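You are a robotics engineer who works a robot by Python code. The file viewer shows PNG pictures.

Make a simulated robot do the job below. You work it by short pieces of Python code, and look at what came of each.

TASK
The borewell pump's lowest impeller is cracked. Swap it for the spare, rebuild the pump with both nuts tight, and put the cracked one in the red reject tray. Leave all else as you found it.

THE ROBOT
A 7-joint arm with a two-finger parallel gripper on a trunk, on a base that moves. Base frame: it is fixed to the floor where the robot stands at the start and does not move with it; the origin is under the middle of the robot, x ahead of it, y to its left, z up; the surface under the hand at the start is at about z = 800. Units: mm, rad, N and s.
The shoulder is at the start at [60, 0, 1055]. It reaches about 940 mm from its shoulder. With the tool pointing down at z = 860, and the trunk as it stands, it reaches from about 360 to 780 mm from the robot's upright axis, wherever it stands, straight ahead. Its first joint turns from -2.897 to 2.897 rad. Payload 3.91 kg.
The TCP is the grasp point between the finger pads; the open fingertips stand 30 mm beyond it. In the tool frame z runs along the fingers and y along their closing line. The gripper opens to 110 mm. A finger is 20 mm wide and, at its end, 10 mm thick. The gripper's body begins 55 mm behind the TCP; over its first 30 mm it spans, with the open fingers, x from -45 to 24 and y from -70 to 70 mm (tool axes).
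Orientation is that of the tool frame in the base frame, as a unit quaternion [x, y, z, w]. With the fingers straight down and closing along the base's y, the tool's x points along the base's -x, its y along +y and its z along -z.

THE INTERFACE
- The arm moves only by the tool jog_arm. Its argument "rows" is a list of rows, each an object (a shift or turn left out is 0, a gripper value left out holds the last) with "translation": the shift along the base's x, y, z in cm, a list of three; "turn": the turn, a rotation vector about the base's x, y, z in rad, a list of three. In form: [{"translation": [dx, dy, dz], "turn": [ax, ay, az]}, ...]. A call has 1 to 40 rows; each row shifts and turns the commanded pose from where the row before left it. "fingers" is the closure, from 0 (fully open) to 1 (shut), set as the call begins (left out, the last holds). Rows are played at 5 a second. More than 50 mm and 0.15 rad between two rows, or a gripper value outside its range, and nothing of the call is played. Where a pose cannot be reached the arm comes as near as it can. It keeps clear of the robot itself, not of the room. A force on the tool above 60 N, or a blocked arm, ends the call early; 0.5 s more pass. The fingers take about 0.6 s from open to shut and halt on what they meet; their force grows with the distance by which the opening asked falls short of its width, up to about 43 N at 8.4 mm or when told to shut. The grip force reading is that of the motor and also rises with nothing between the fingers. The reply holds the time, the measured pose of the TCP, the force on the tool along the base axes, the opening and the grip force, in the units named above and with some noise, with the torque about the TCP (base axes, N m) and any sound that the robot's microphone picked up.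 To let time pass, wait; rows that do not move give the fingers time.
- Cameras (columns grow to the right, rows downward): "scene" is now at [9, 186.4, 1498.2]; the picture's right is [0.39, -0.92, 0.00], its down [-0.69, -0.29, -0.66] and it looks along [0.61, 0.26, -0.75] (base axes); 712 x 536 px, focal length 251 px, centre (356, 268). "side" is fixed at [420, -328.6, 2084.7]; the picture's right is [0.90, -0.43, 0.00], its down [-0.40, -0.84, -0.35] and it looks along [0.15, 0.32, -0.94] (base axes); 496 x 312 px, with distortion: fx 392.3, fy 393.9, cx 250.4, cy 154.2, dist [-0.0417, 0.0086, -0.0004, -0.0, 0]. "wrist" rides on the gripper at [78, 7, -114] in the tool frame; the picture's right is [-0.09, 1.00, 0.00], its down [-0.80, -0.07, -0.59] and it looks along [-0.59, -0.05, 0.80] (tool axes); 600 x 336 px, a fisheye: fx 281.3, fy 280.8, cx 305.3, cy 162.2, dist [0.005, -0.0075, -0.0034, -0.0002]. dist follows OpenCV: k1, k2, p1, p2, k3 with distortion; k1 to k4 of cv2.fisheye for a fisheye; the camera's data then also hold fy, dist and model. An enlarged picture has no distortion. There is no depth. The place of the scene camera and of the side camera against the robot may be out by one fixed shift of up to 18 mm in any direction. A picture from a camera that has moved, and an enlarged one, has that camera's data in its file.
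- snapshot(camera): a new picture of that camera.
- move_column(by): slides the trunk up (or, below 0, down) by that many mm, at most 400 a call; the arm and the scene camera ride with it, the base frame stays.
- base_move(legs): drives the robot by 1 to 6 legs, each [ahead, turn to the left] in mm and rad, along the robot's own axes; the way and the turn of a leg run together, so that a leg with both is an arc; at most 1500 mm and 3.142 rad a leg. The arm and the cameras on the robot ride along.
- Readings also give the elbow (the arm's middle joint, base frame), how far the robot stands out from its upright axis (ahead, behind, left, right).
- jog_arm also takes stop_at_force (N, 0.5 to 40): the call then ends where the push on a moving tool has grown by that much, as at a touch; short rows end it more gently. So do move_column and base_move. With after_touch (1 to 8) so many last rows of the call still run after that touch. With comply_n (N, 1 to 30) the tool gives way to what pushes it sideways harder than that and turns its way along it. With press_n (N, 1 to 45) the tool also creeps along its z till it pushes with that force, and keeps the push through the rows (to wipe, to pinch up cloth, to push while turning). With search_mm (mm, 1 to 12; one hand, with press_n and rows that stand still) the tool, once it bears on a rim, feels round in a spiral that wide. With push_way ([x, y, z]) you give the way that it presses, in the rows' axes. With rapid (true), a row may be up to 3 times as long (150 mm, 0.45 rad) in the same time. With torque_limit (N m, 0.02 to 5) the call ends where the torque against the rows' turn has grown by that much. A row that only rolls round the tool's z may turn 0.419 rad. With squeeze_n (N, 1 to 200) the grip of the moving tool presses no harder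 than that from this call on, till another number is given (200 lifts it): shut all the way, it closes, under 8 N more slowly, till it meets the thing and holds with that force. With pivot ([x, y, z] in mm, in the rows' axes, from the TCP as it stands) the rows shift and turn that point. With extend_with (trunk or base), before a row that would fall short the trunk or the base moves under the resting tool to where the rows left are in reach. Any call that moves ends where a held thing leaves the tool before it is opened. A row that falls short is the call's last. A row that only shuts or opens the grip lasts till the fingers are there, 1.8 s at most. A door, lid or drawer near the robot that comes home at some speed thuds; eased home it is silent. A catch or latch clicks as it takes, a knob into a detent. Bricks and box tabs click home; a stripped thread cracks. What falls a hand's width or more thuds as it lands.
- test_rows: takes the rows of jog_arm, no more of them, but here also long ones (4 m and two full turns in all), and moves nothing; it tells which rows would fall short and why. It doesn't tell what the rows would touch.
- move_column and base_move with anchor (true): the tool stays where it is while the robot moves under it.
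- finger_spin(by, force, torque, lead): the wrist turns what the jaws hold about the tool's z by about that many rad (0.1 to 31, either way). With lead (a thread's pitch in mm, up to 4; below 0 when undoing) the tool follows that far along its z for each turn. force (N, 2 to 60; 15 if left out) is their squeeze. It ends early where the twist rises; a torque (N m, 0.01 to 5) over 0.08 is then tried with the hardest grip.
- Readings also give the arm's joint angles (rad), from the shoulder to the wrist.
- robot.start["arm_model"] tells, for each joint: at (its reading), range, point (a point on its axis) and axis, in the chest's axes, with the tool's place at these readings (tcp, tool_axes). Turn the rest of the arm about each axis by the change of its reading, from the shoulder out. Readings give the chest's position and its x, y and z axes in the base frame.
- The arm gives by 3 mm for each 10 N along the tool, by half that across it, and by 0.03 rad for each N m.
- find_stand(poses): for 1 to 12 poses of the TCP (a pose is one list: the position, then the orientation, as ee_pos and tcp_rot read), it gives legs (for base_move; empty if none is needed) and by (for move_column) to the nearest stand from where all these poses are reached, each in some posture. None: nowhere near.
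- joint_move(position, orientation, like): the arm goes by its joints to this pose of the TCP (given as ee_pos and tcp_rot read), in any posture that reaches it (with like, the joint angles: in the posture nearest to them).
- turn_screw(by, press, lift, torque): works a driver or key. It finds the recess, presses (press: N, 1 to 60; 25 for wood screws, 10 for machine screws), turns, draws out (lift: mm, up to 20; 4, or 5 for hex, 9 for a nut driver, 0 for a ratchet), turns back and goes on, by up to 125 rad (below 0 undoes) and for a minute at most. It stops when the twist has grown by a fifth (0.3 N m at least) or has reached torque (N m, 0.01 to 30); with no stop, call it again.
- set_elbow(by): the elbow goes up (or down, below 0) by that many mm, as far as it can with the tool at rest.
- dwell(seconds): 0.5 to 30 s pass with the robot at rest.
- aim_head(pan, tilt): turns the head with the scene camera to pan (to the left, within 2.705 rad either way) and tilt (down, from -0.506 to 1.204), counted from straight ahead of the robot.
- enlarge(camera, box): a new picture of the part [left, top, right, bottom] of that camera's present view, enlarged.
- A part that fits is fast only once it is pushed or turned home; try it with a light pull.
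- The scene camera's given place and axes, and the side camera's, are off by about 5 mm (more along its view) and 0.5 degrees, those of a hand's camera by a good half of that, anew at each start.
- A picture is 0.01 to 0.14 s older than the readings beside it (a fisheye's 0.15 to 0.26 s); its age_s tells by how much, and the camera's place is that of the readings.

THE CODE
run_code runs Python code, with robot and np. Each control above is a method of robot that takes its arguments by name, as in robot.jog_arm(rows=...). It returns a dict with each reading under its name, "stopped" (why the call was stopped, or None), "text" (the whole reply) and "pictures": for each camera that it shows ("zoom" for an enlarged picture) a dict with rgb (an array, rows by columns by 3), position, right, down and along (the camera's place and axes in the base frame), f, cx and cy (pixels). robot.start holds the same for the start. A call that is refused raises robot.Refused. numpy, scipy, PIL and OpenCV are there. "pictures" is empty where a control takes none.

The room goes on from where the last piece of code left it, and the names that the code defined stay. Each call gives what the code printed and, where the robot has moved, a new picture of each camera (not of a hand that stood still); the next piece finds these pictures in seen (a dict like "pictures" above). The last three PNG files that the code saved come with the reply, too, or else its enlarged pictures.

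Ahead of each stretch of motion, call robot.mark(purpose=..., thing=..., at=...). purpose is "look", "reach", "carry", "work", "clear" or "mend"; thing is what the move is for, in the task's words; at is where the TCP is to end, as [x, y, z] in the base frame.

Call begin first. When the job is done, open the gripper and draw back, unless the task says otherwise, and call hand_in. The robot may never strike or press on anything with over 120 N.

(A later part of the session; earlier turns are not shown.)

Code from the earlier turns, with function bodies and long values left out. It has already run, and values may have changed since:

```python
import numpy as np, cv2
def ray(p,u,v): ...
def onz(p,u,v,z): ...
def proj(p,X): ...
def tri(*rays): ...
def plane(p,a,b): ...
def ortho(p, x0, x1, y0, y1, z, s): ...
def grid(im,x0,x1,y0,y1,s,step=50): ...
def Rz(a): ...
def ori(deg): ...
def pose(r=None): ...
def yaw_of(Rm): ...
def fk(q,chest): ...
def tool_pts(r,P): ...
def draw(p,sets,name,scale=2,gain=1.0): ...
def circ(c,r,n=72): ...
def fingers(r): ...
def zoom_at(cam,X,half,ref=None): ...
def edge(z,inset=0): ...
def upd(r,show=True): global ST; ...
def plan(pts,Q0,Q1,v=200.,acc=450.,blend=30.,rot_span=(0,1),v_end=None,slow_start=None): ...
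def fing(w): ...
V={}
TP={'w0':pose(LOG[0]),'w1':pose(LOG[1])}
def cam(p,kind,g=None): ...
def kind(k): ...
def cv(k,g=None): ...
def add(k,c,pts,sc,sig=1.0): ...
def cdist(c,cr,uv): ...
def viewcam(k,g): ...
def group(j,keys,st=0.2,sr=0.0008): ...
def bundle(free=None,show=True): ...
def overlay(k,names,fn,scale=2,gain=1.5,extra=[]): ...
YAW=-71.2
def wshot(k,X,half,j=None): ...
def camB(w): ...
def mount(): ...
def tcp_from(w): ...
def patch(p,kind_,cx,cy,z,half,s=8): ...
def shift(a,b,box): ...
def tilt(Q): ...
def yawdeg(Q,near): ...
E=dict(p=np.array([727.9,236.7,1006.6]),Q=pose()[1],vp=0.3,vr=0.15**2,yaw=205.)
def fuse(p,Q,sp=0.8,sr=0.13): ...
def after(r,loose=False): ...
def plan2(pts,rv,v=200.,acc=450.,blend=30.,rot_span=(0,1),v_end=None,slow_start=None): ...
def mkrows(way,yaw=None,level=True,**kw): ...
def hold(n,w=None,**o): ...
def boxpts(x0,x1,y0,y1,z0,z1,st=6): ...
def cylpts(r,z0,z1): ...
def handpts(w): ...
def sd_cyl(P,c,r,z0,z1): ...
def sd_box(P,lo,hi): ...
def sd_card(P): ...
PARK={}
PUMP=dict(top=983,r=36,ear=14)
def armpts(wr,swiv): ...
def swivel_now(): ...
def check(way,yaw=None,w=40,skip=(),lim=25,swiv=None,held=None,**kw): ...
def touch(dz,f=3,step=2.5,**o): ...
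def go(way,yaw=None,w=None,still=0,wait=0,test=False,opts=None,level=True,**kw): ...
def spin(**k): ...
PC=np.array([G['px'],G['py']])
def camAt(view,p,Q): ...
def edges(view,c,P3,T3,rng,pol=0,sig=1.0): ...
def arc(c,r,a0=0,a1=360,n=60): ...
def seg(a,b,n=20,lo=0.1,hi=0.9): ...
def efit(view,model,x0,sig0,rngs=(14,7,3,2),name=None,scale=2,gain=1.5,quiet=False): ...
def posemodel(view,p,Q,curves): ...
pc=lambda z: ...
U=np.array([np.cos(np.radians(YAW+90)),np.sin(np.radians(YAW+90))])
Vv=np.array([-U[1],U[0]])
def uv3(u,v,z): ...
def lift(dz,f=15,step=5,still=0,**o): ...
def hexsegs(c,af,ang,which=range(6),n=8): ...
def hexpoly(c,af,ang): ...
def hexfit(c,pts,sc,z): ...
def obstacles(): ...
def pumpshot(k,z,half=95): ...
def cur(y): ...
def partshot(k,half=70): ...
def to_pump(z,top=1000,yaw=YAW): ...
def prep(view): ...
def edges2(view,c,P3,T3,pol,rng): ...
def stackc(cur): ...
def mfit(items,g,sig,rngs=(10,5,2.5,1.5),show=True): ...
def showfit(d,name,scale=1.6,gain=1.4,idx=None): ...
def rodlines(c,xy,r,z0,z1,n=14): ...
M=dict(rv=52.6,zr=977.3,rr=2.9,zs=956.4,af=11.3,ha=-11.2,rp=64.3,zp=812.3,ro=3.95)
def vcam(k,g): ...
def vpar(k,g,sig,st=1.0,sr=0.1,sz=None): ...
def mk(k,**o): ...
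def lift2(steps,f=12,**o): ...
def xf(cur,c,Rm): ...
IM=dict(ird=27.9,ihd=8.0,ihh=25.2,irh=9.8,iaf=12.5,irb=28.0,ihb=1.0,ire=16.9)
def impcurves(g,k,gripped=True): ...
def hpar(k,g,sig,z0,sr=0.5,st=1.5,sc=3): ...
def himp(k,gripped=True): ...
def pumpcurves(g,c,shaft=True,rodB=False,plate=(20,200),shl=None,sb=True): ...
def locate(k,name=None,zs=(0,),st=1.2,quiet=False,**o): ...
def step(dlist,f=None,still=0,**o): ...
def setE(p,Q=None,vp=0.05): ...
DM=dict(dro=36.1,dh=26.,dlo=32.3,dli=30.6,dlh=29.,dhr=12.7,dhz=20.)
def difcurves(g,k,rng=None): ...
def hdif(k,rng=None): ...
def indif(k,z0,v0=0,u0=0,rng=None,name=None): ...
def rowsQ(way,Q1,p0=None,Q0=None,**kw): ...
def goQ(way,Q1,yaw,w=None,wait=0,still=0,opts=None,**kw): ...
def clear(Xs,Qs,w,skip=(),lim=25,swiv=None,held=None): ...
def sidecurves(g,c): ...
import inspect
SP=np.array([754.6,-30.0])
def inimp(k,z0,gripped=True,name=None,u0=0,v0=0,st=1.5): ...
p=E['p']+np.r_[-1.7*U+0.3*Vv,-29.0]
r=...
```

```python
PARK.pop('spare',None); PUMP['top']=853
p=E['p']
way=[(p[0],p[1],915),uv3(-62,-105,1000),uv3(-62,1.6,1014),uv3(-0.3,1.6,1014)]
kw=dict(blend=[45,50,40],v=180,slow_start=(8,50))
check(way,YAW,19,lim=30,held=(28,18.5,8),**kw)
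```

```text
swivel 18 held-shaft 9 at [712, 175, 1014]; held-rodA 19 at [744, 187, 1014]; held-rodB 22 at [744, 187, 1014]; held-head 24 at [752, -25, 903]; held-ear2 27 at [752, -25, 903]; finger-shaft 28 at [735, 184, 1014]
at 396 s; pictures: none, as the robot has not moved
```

```python
robot.mark(purpose='carry',thing='spare impeller',at=[float(a) for a in uv3(0,1.6,906)])
r=go(way,YAW,still=3,**kw)
pumpshot('w44',930,110); partshot('w44p')
print(inimp('w44p',-48.5,True,'f.png',v0=-2))
```

```text
t=399.6 est=[ 743.9  187.  1013.9] yaw=-71.16 tilt=[-0.03, 0.04] read-pred=[ 0.7 -1.1  0. ] cam-pred=[-0.8 -0.8 -0.7] w=19.1 ff=34.1 F=[0.0, 0.1, -0.3] T=[0.0, 0.0, -0.01] elbow=[409.4, 143.3, 1310.6]
     mean force: [-0.04, 0.03, -1.21]
w44pU=0.00±0.04 w44pV=-2.33±0.07 w44pZ=-48.55±0.12 w44pA=-0.01±0.08 w44pB=0.23±0.13 w44pC=-0.11±0.92 inl ['91/144']
{'U': 0.004572602325188942, 'V': -2.3257653258135247, 'Z': -48.55064609257358, 'A': -0.007663931668667958, 'B': 0.22655057087843097, 'C': -0.11365307739432028}
at 400 s; pictures: scene, wrist, side, f.png
```

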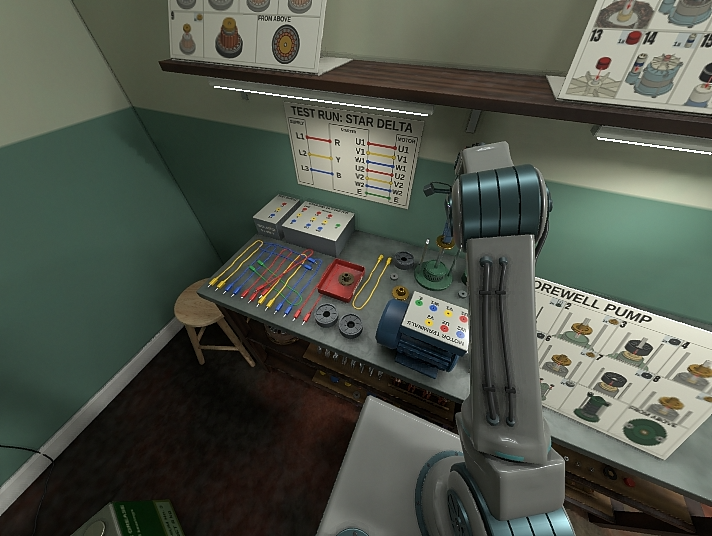

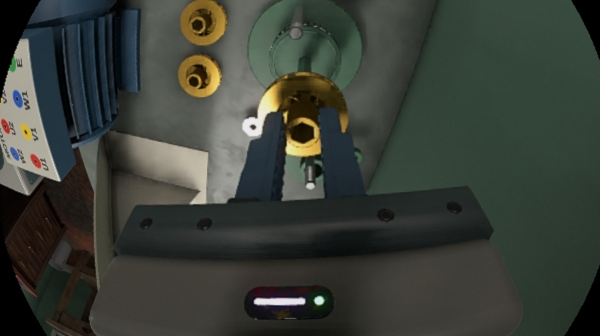

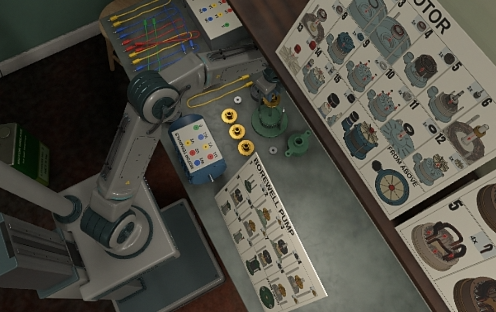

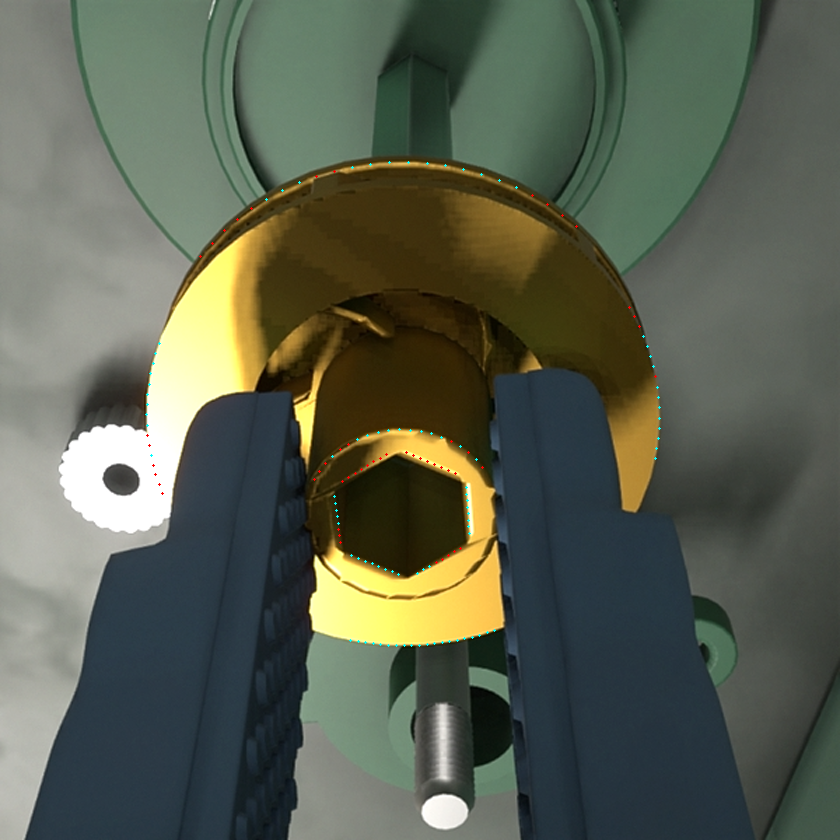

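```python
print(M)
print(V['w44']['rgb'].shape)
p,Q=locate('w44','f.png',zs=(0,2,-2),shaft=False,rodB=False)
wshot('w44b',[PC[0],PC[1],935],125); TP['w44b']=(E['p'].copy(),E['Q'])
p2,Q2=locate('w44b','f2.png',zs=(0,2,-2),shaft=False,rodB=True)
print('E: u,v',(E['p'][:2]-PC)@U,(E['p'][:2]-PC)@Vv,E['p'][2])
```

```text
{'rv': np.float64(52.504488735814455), 'zr': 977.3, 'rr': np.float64(2.8915043666016804), 'zs': np.float64(957.1318818338858), 'af': np.float64(11.415974230524936), 'ha': -11.3, 'rp': np.float64(63.939457411774725), 'zp': np.float64(813.0437377250604), 'ro': np.float64(3.7360040765657563), 'zth': np.float64(960.3772719705973), 'rth': np.float64(3.902377691506774), 'zsb': np.float64(848.7885701913211), 'rsb': np.float64(36.98291980975667)}
(600, 600, 3)
w44 hand: u=-0.81 v=1.04 z=1012.56 tilt [-0.19, 0.02] yaw -71.20 inl 164 / 200
w44b hand: u=-0.77 v=1.31 z=1013.90 tilt [-0.24, 0.0] yaw -71.22 inl 177 / 224
E: u,v -0.38659076310010965 1.3628405541380753 1013.9020349509256
at 400 s; pictures: f.png, f2.png
```

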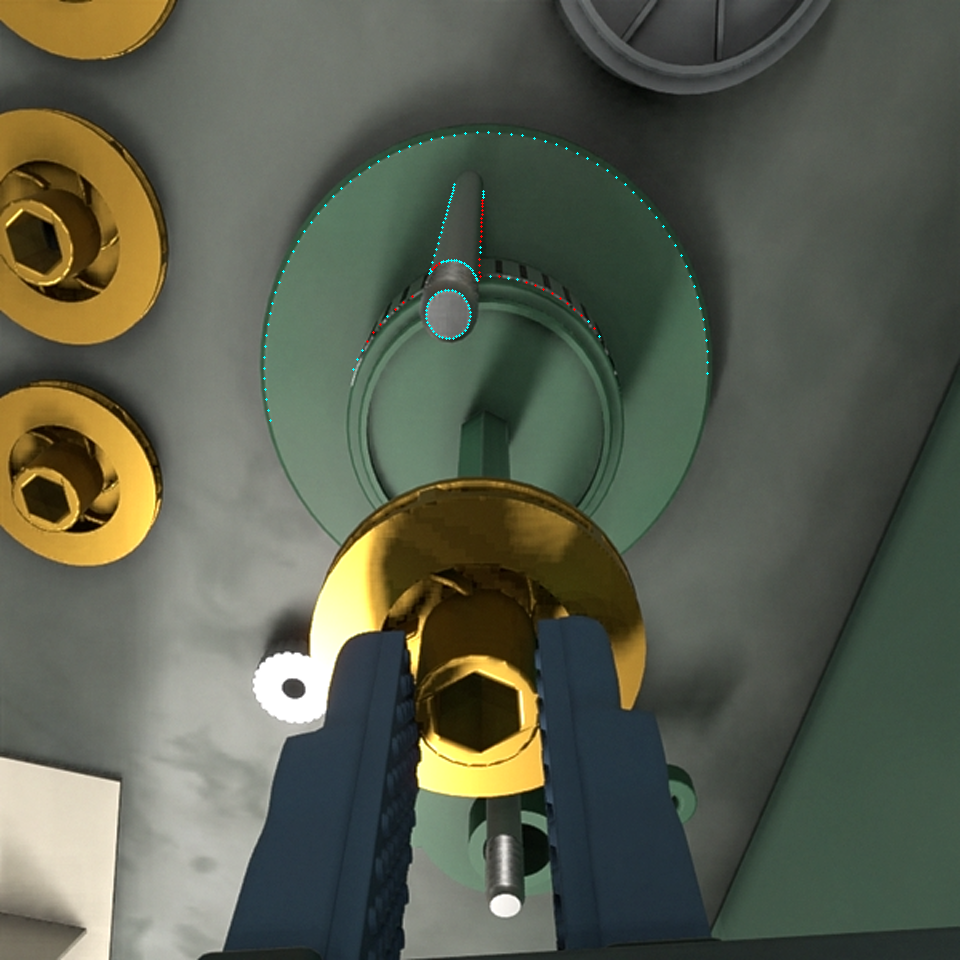

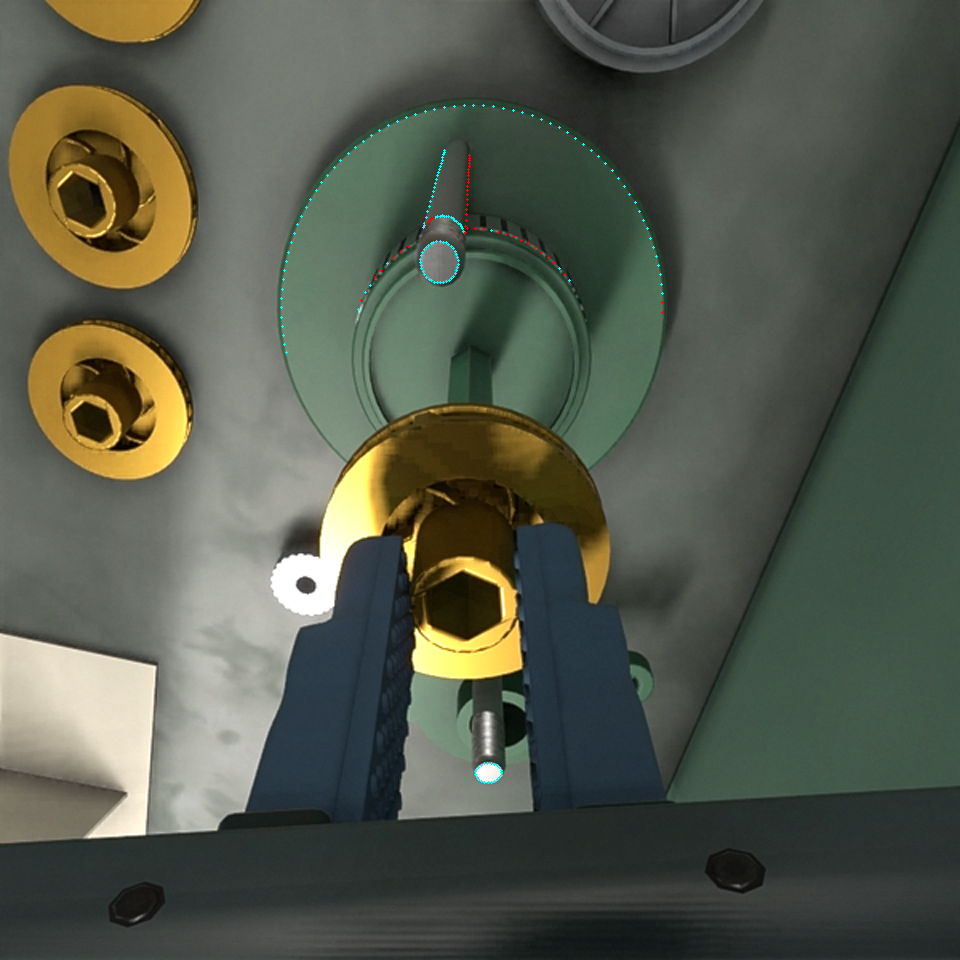

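```python
def loc2(k,name=None,rodB=True,zc=935,**o):
    wshot(k,[PC[0],PC[1],zc],125); TP[k]=(E['p'].copy(),E['Q'])
    return locate(k,name,zs=(0,2,-2),shaft=o.pop('shaft',False),rodB=rodB,**o)
r=step([(0.45,0.5,-2.5)]+[(0,0,-2)]*9,f=3)
p,Q=loc2('w45','f.png')
partshot('w45p'); print(inimp('w45p',-48.5,True,'f2.png',v0=-2))
```

```text
t=402.0 est=[744.2 187.6 993.2] yaw=-71.14 tilt=[-0.05, 0.08] read-pred=[ 0.7 -0.2 -0.5] cam-pred=[-0.4  0.4 -1. ] w=19.1 ff=33.9 F=[-1.4, -0.3, -0.2] T=[-0.05, 0.04, -0.01] elbow=[413.2, 147.3, 1306.2]
w45 hand: u=0.25 v=1.62 z=993.39 tilt [-0.19, 0.01] yaw -71.19 inl 168 / 224
w45pU=-0.02±0.03 w45pV=-2.30±0.07 w45pZ=-48.52±0.11 w45pA=0.04±0.09 w45pB=0.22±0.11 w45pC=0.08±0.95 inl ['96/144']
{'U': -0.018014650487059487, 'V': -2.298053229941041, 'Z': -48.52418868334438, 'A': 0.04088494453031611, 'B': 0.22389233027239477, 'C': 0.07621574079386362}
at 402 s; pictures: scene, wrist, side, f.png, f2.png
```

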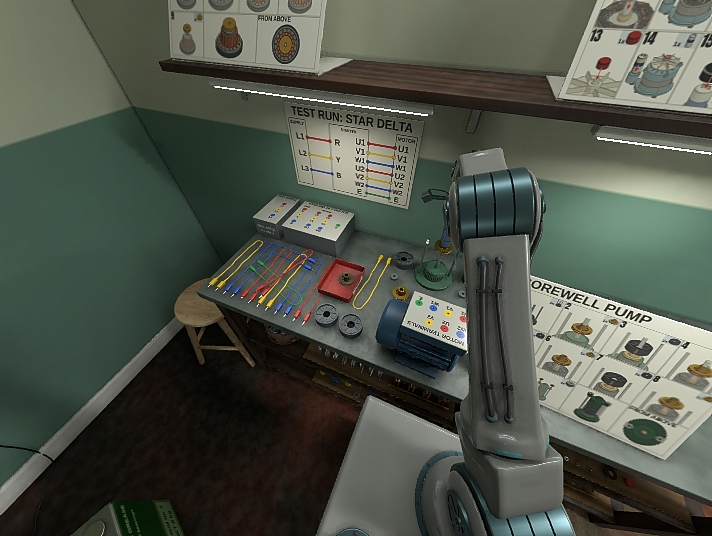

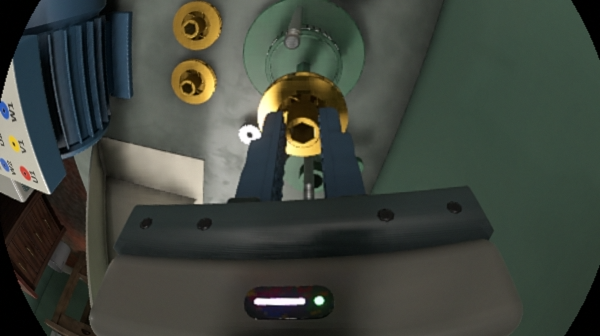

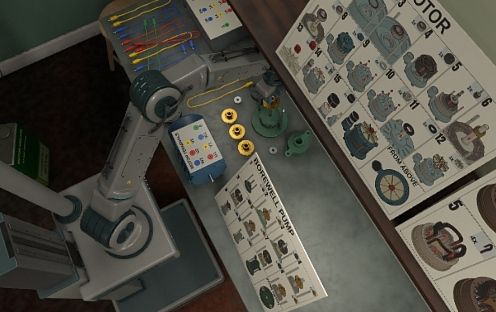

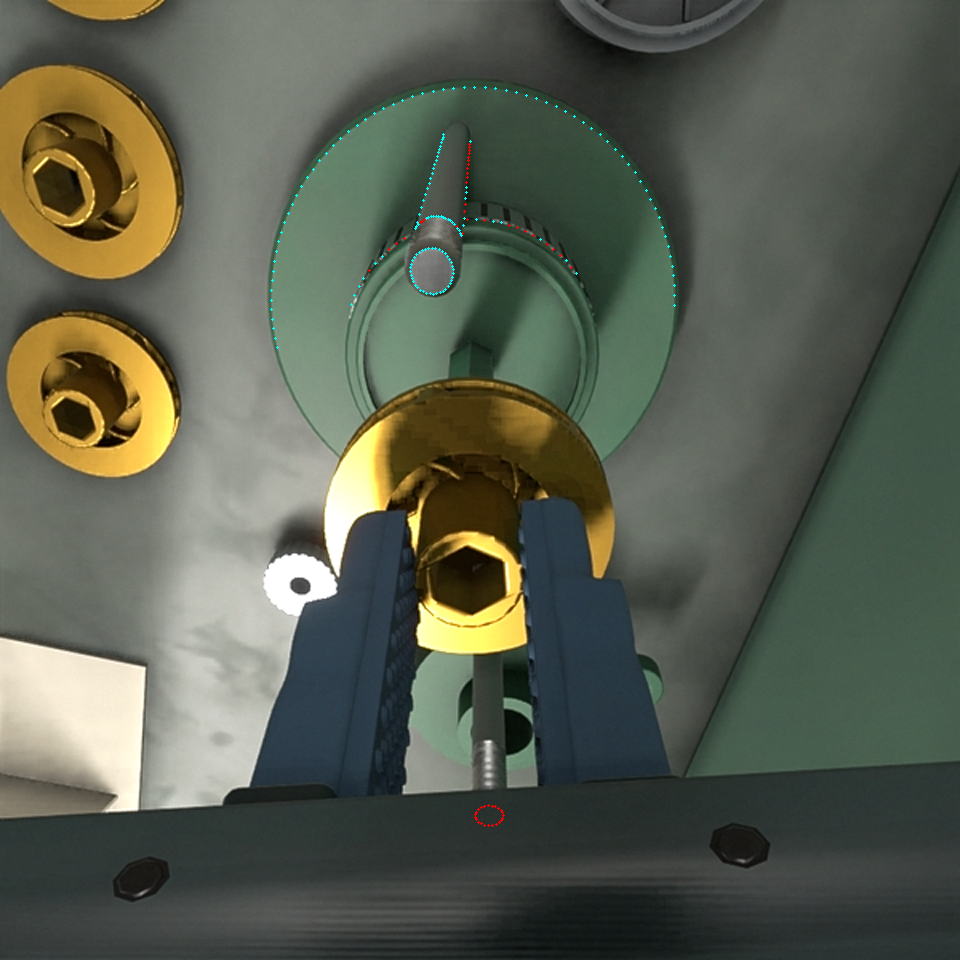

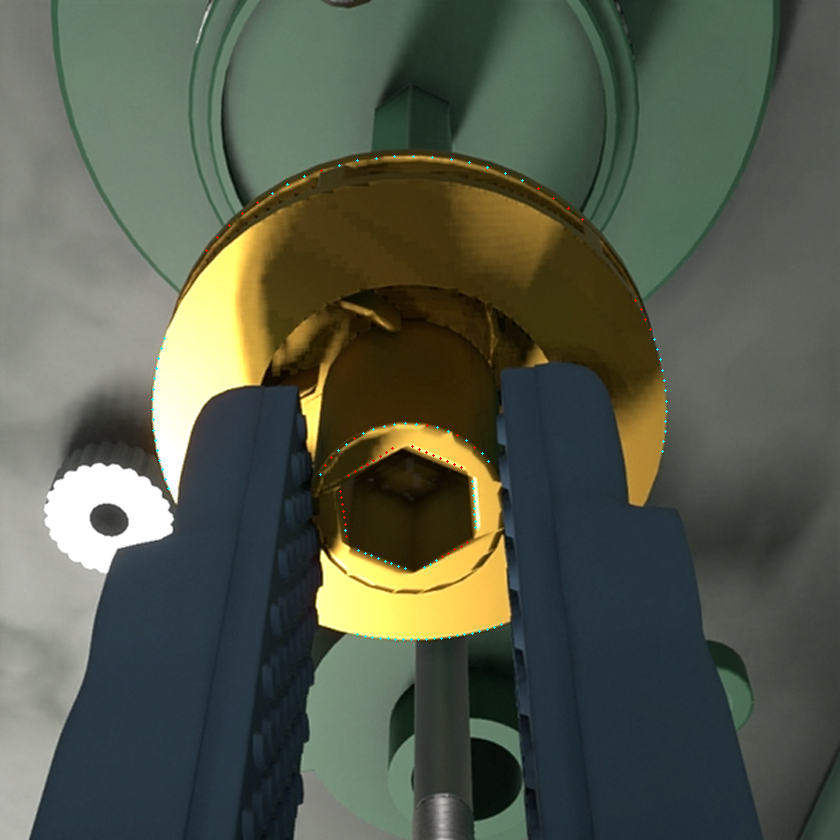

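```python
setE(p,vp=0.05)
r=step([(-0.4,0.1,-4)]+[(0,0,-4.5)]*17+[(0,0,-3.5),(0,0,-2),(0,0,-1.2)],f=4,still=2)
pumpshot('w46',880); p,Q=locate('w46','f.png',zs=(0,2,-2),shaft=False)
partshot('w46p'); print(inimp('w46p',-48.5,True,'f2.png',v0=-2))
```

```text
t=406.8 est=[743.9 187.4 906.1] yaw=-71.11 tilt=[-0.06, 0.07] read-pred=[-0.1 -0.1  0.6] cam-pred=[-1.   0.2 -1.7] w=19.1 ff=33.8 F=[1.3, 0.1, -1.7] T=[-0.01, -0.04, -0.04] elbow=[433.9, 158.2, 1278.5]
     mean force: [0.9, -0.2, -1.04]
w46 hand: u=-0.44 v=1.89 z=905.85 tilt [-0.02, -0.06] yaw -71.18 inl 152 / 200
w46pU=-0.02±0.03 w46pV=-2.28±0.07 w46pZ=-48.51±0.13 w46pA=0.05±0.13 w46pB=0.30±0.13 w46pC=0.20±1.46 inl ['67/144']
{'U': -0.022952749217240304, 'V': -2.2784635807098894, 'Z': -48.50584608324643, 'A': 0.04594319316652878, 'B': 0.29743618954217516, 'C': 0.1956976504671987}
at 407 s; pictures: scene, wrist, side, f.png, f2.png
```

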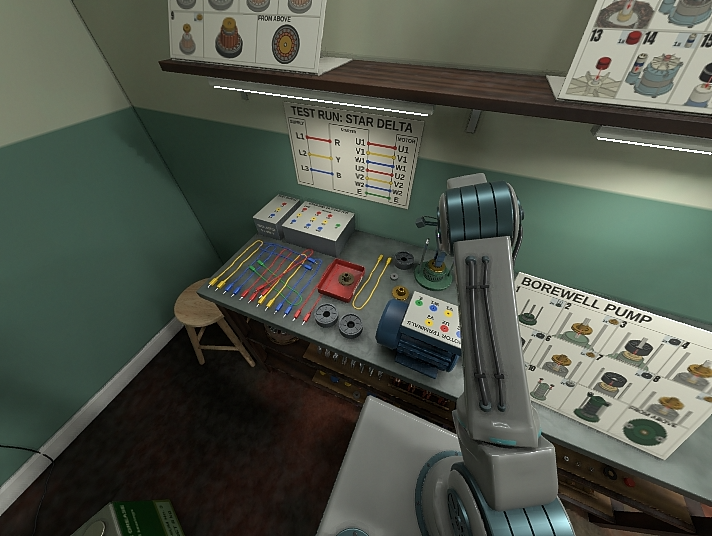

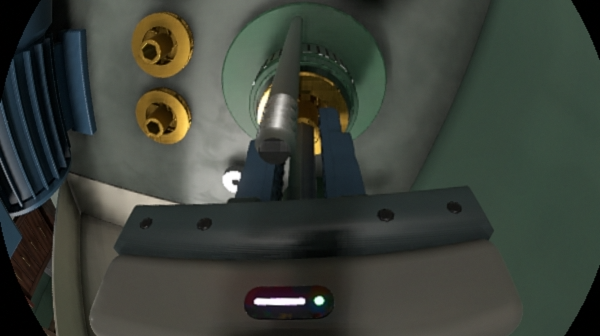

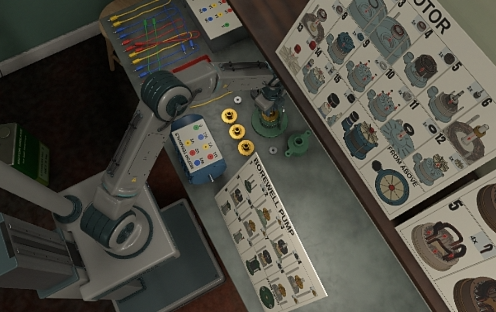

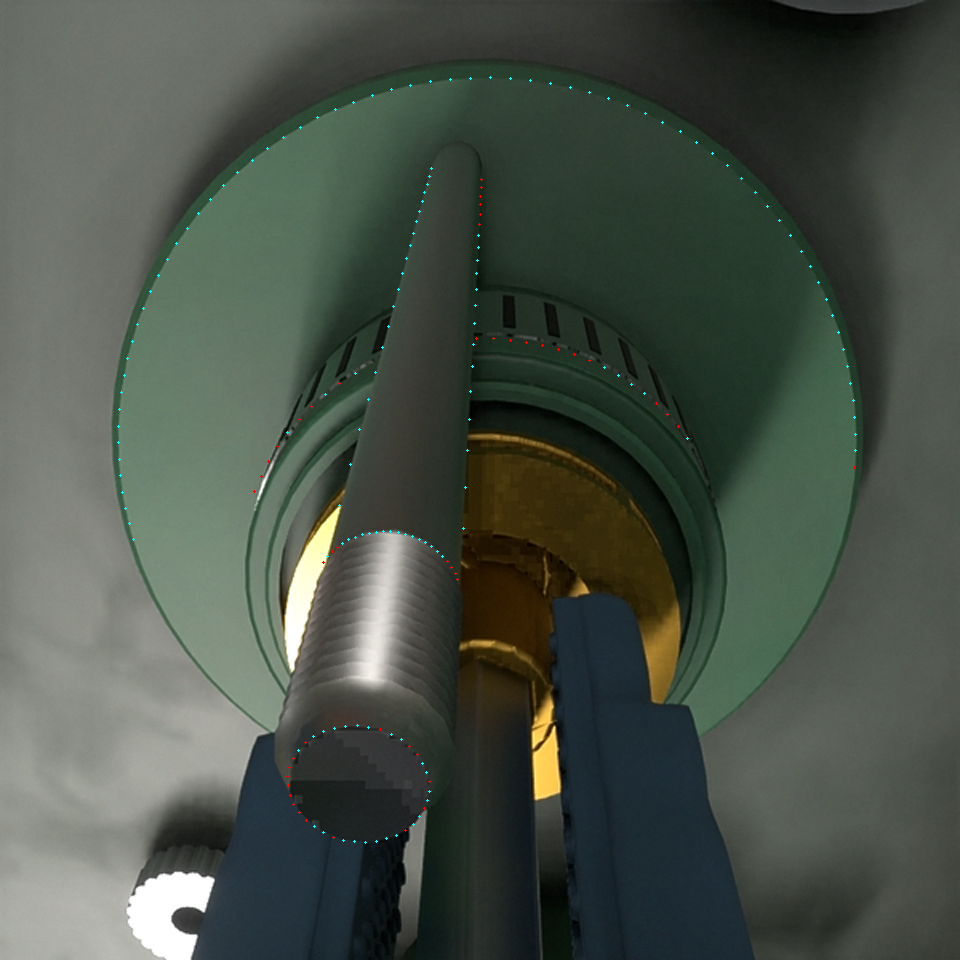

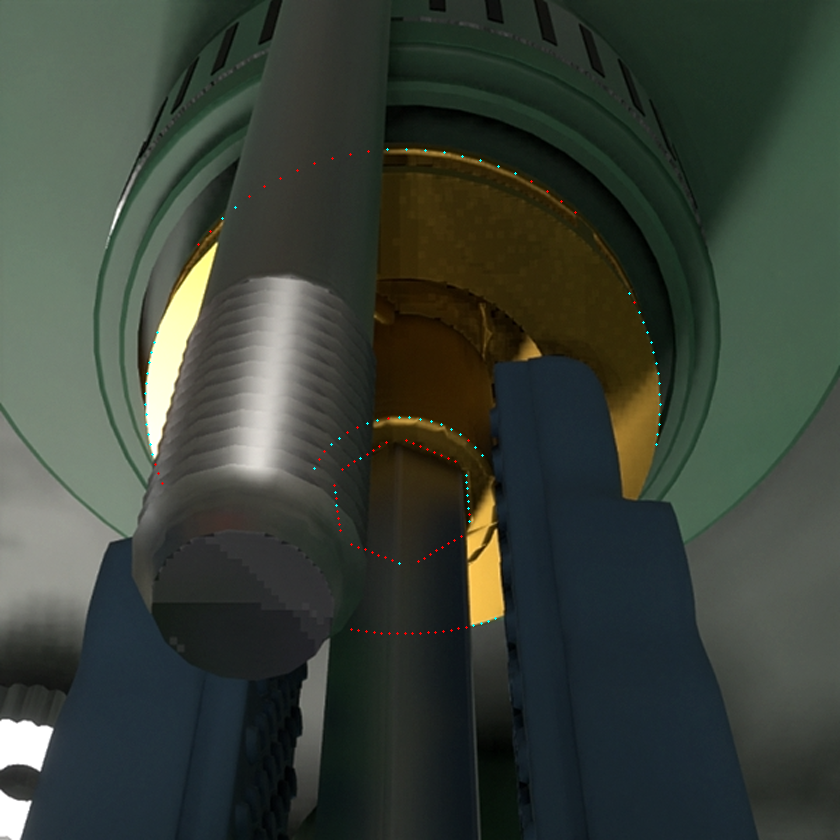

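```python
setE(p,vp=0.05)
robot.mark(purpose='clear',thing='spare impeller',at=[float(a) for a in uv3(0,1.8,995)])
r=hold(3,w=32)
partshot('w47p'); 
for z0 in (-55,-53): print(inimp('w47p',z0,True,'f2.png',v0=-2.3))
pumpshot('w47',880); p,Q=locate('w47',zs=(0,2,-2),shaft=False)
```

```text
t=407.8 est=[743.6 187.5 905.8] yaw=-71.10 tilt=[-0.07, 0.07] read-pred=[0.3 0.1 0.9] cam-pred=[-0.6  0.4 -1.6] w=31.8 ff=0.1 F=[-0.1, 0.1, 1.0] T=[0.01, 0.02, 0.02] elbow=[434.5, 156.6, 1273.5]
     mean force: [0.27, -0.11, -0.26]
w47pU=-0.11±0.05 w47pV=-2.47±0.08 w47pZ=-54.55±0.16 w47pA=0.11±0.14 w47pB=0.24±0.20 w47pC=-0.92±1.75 inl ['53/144']
{'U': -0.11421786552571732, 'V': -2.4675153875786875, 'Z': -54.548776363079604, 'A': 0.10743831402132302, 'B': 0.2438899313671444, 'C': -0.9245664839513985}
w47pU=-0.11±0.05 w47pV=-2.46±0.08 w47pZ=-54.52±0.16 w47pA=0.11±0.15 w47pB=0.20±0.20 w47pC=-1.47±1.64 inl ['51/144']
{'U': -0.10852043057397308, 'V': -2.4579842537919077, 'Z': -54.523355840317535, 'A': 0.11450400525292764, 'B': 0.20443783643511185, 'C': -1.4685818597581524}
w47 hand: u=-0.34 v=2.16 z=905.85 tilt [-0.05, -0.07] yaw -71.17 inl 157 / 200
at 408 s; pictures: scene, wrist, side, f2.png
```

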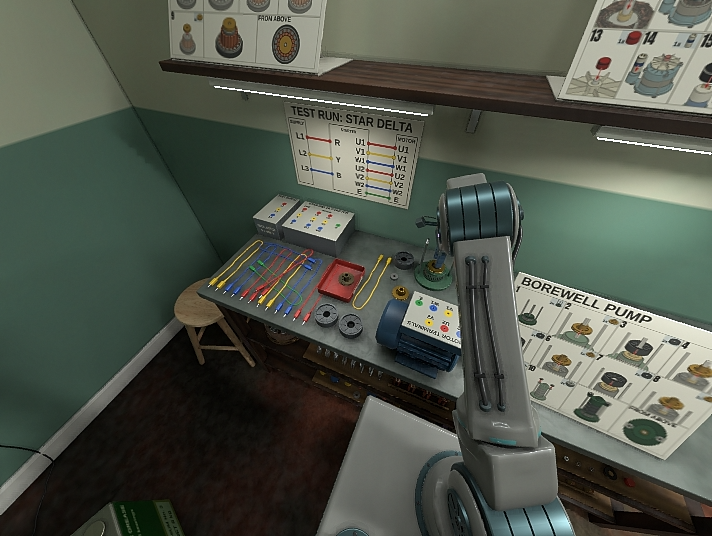

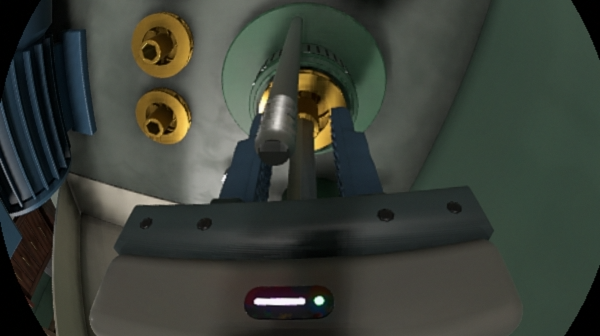

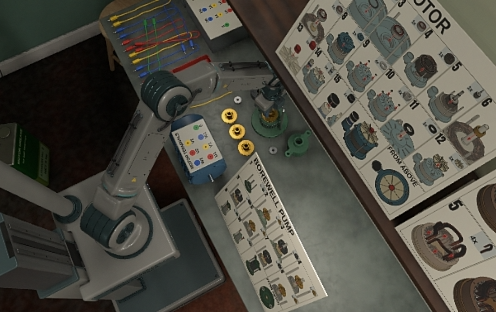

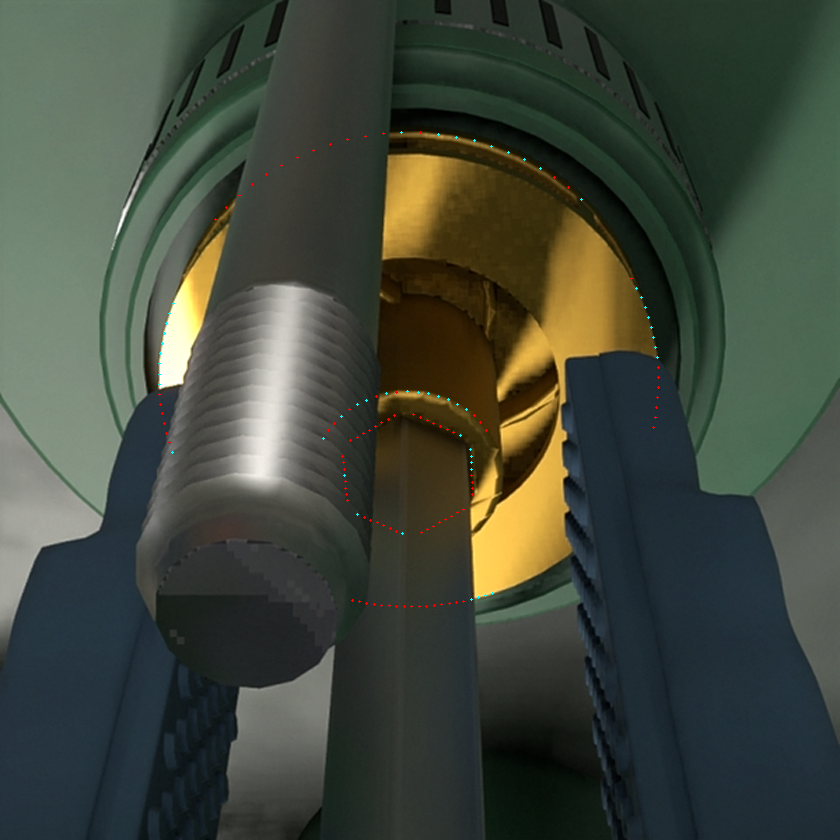

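```python
setE(p,vp=0.05); PUMP['top']=859
D1=np.array([432.2,361.6])
way=[uv3(-0.3,2,1000),uv3(-70,6,1018),(575,312,1025),(D1[0],D1[1],985),(D1[0],D1[1],872)]
kw=dict(blend=[14,50,60,55],v=220,slow_start=(25,70))
check(way,YAW,80,lim=30,**kw)
```

```text
swivel 18 body-shaft 5 at [744, 188, 906]; body-rodB 6 at [744, 188, 915]; finger-D1 13 at [432, 362, 872]; finger-motor 13 at [562, 310, 1019]; finger-stack 17 at [744, 188, 906]; body-motor 22 at [432, 362, 872]; body-rodA 22 at [744, 188, 906]; finger-shaft 24 at [704, 177, 1011]; finger-rodA 26 at [674, 183, 1017]
at 408 s; pictures: none, as the robot has not moved
```

```python
r=go([uv3(-0.3,2,995)],YAW,w=80,v=120,slow_start=(20,60))
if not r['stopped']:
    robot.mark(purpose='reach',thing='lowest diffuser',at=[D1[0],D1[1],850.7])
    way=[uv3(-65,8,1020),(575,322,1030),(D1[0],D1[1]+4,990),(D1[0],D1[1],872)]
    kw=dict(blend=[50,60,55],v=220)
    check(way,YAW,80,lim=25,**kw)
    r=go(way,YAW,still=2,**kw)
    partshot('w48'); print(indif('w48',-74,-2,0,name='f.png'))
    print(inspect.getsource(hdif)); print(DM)
```

```text
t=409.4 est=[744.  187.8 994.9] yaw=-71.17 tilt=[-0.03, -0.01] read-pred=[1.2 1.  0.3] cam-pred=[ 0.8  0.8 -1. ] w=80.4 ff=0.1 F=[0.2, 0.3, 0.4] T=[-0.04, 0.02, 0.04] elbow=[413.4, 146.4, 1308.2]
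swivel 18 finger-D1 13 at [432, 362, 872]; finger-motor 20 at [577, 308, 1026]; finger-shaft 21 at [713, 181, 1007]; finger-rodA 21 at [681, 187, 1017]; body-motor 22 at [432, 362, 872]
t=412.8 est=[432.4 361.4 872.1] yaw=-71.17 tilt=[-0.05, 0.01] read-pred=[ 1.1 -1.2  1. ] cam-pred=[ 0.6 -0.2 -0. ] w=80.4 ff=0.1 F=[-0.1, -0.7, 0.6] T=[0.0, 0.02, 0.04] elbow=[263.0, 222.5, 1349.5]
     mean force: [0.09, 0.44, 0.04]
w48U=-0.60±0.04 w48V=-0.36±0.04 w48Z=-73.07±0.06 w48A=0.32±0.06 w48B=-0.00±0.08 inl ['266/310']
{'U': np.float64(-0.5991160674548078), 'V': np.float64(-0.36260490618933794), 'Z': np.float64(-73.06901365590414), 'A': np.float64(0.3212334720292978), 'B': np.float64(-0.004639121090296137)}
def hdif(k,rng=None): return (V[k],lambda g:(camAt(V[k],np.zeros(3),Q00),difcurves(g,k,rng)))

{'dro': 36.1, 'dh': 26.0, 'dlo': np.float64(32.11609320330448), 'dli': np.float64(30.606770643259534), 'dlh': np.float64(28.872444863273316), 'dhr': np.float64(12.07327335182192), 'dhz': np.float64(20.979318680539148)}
at 413 s; pictures: scene, wrist, side, f.png
```

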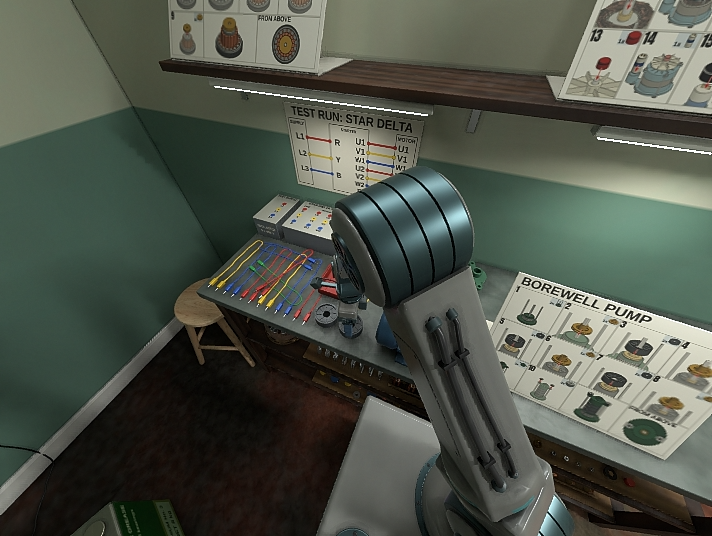

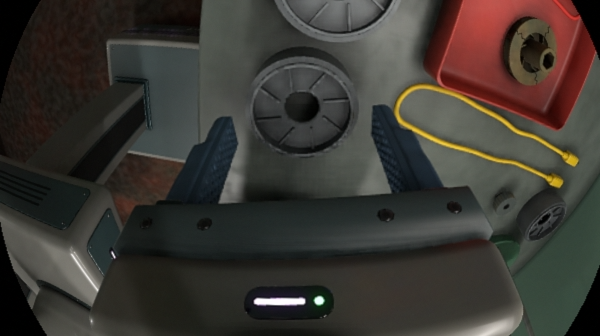

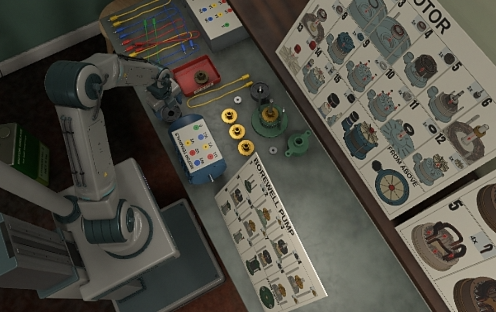

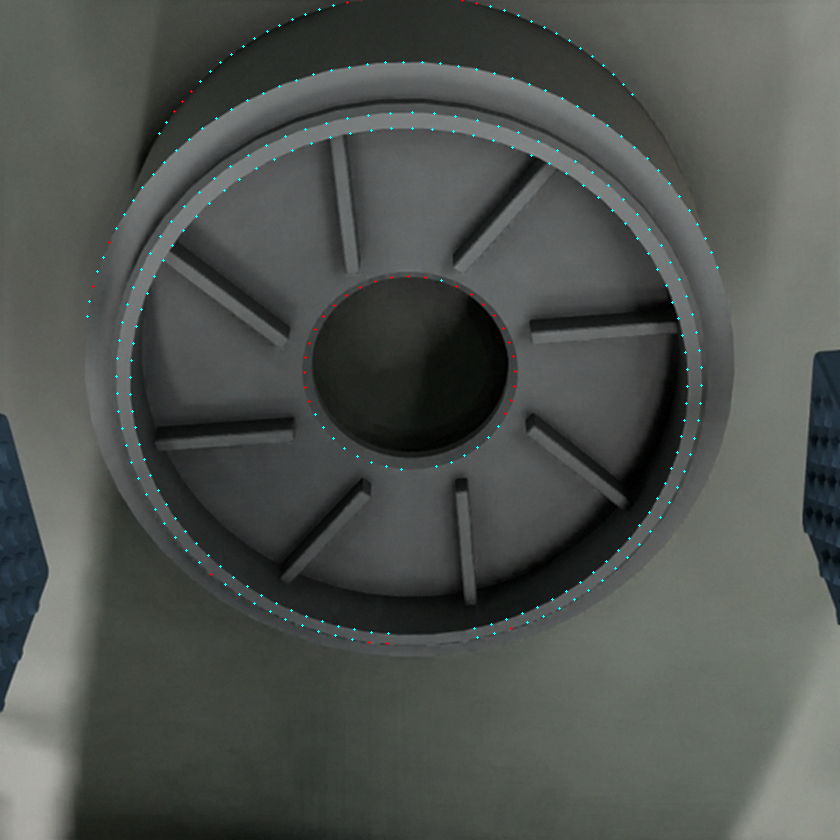

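```python
d=np.r_[-0.3*U+1.5*Vv,0]
r=go([E['p']+d+[0,0,-10],E['p']+d+[0,0,-20.6]],YAW,v=70,blend=6)
if not r['stopped']:
    r=hold(1,w=0,squeeze_n=16)
    partshot('w49',75); print(indif('w49',-52.5,-2,0,name='f.png'))
```

```text
t=413.7 est=[431.8 362.5 851.3] yaw=-71.16 tilt=[-0.05, 0.01] read-pred=[ 1.7 -1.9 -0.3] cam-pred=[-0.3  0.1 -1. ] w=80.4 ff=0.0 F=[-1.0, 0.2, -0.2] T=[0.01, -0.01, 0.0] elbow=[268.4, 232.5, 1344.8]
t=415.0 est=[432.  362.4 851.2] yaw=-71.23 tilt=[-0.05, -0.04] read-pred=[ 1.8 -1.3 -0.2] cam-pred=[-0.2  0.6 -0.9] w=72.0 ff=12.6 F=[-0.3, 0.1, 0.0] T=[0.0, 0.0, 0.03] elbow=[267.5, 234.0, 1341.2]
     mean force: [0.0, 0.09, 0.16]
w49U=-0.05±0.04 w49V=-2.65±0.04 w49Z=-51.74±0.05 w49A=0.24±0.05 w49B=0.30±0.08 inl ['279/310']
{'U': np.float64(-0.0542143991021721), 'V': np.float64(-2.6543104291050934), 'Z': np.float64(-51.744685899493795), 'A': np.float64(0.24091592845909665), 'B': np.float64(0.29916392199118524)}
at 415 s; pictures: scene, wrist, side, f.png
```

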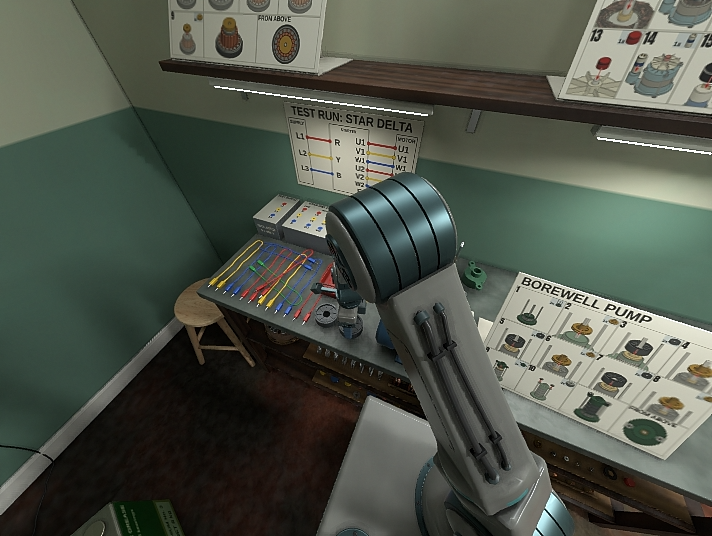

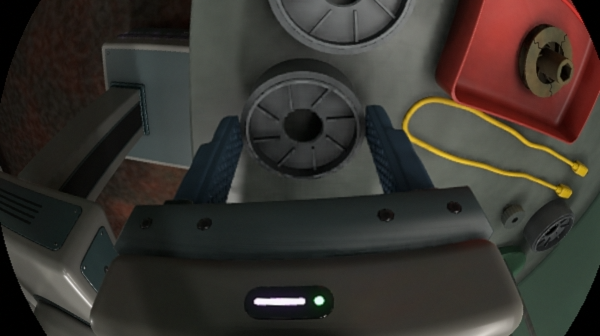

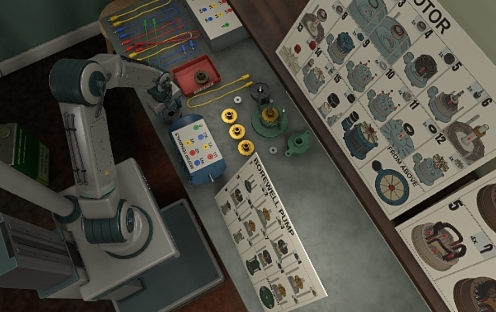

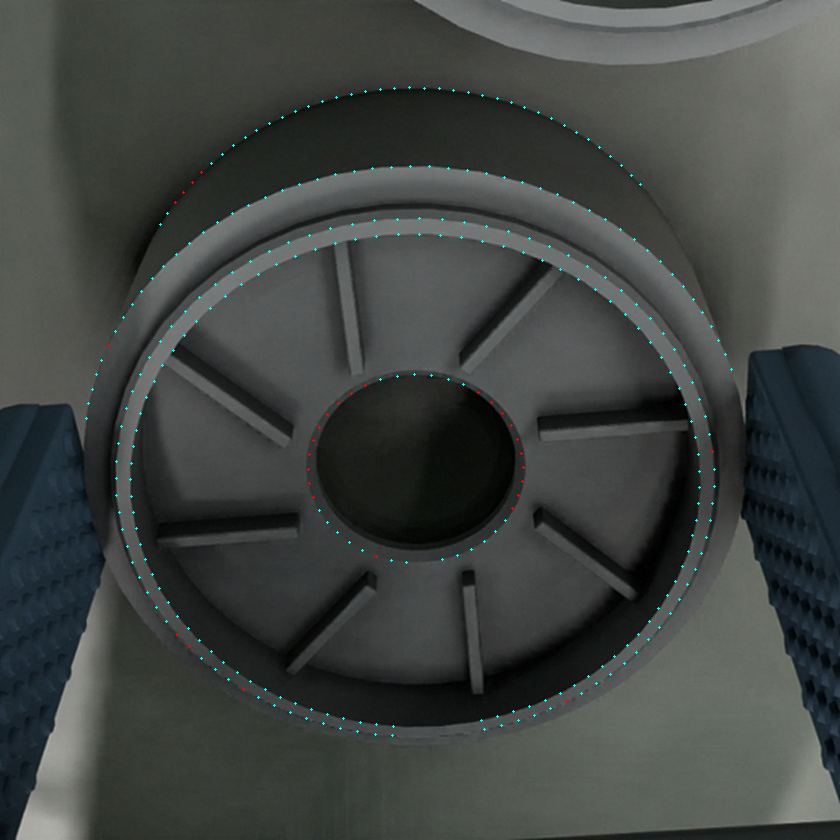

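```python
PARK.pop('D1',None)
p=E['p']
way=[(p[0],p[1],1010),(575,325,1047),uv3(-75,2.7,1027),uv3(-0.25,2.7,1023),uv3(-0.25,2.7,997)]
kw=dict(blend=[70,60,45,12],v=190,slow_start=(10,50),v_end=(45,70))
check(way,YAW,72,lim=25,held=(36,21.7,29),**kw)
```

```text
swivel 11 held-D2 9 at [432, 362, 851]; held-rodA 10 at [744, 188, 997]; held-motor 13 at [554, 325, 1040]; held-rodB 15 at [744, 188, 1006]; held-shaft 17 at [717, 179, 1025]; body-motor 23 at [432, 362, 904]; finger-cable 23 at [432, 362, 851]
at 415 s; pictures: none, as the robot has not moved
```

```python
robot.mark(purpose='carry',thing='lowest diffuser',at=[float(a) for a in uv3(-0.25,2.7,905)])
r=go(way,YAW,still=3,**kw)
p,Q=loc2('w50','f.png',rodB=False)
partshot('w50p',75); print(indif('w50p',-51.7,-2.6,0,name='f2.png'))
```

```text
t=419.8 est=[743.5 188.6 997. ] yaw=-71.23 tilt=[0.02, -0.01] read-pred=[-0.1  0.6  0.7] cam-pred=[-0.5  1.4 -0.9] w=72.0 ff=13.0 F=[0.4, 0.1, -0.4] T=[-0.04, -0.01, -0.01] elbow=[409.7, 146.9, 1311.4]
     mean force: [0.21, -0.1, -1.09]
w50 hand: u=0.61 v=3.06 z=996.87 tilt [-0.01, -0.14] yaw -71.28 inl 157 / 200
w50pU=-0.16±0.03 w50pV=-2.71±0.04 w50pZ=-51.96±0.05 w50pA=0.23±0.05 w50pB=0.26±0.07 inl ['283/310']
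{'U': np.float64(-0.15619645026720205), 'V': np.float64(-2.709809929547723), 'Z': np.float64(-51.96479371977994), 'A': np.float64(0.23157429137277274), 'B': np.float64(0.2599916871555915)}
at 420 s; pictures: scene, wrist, side, f.png, f2.png
```

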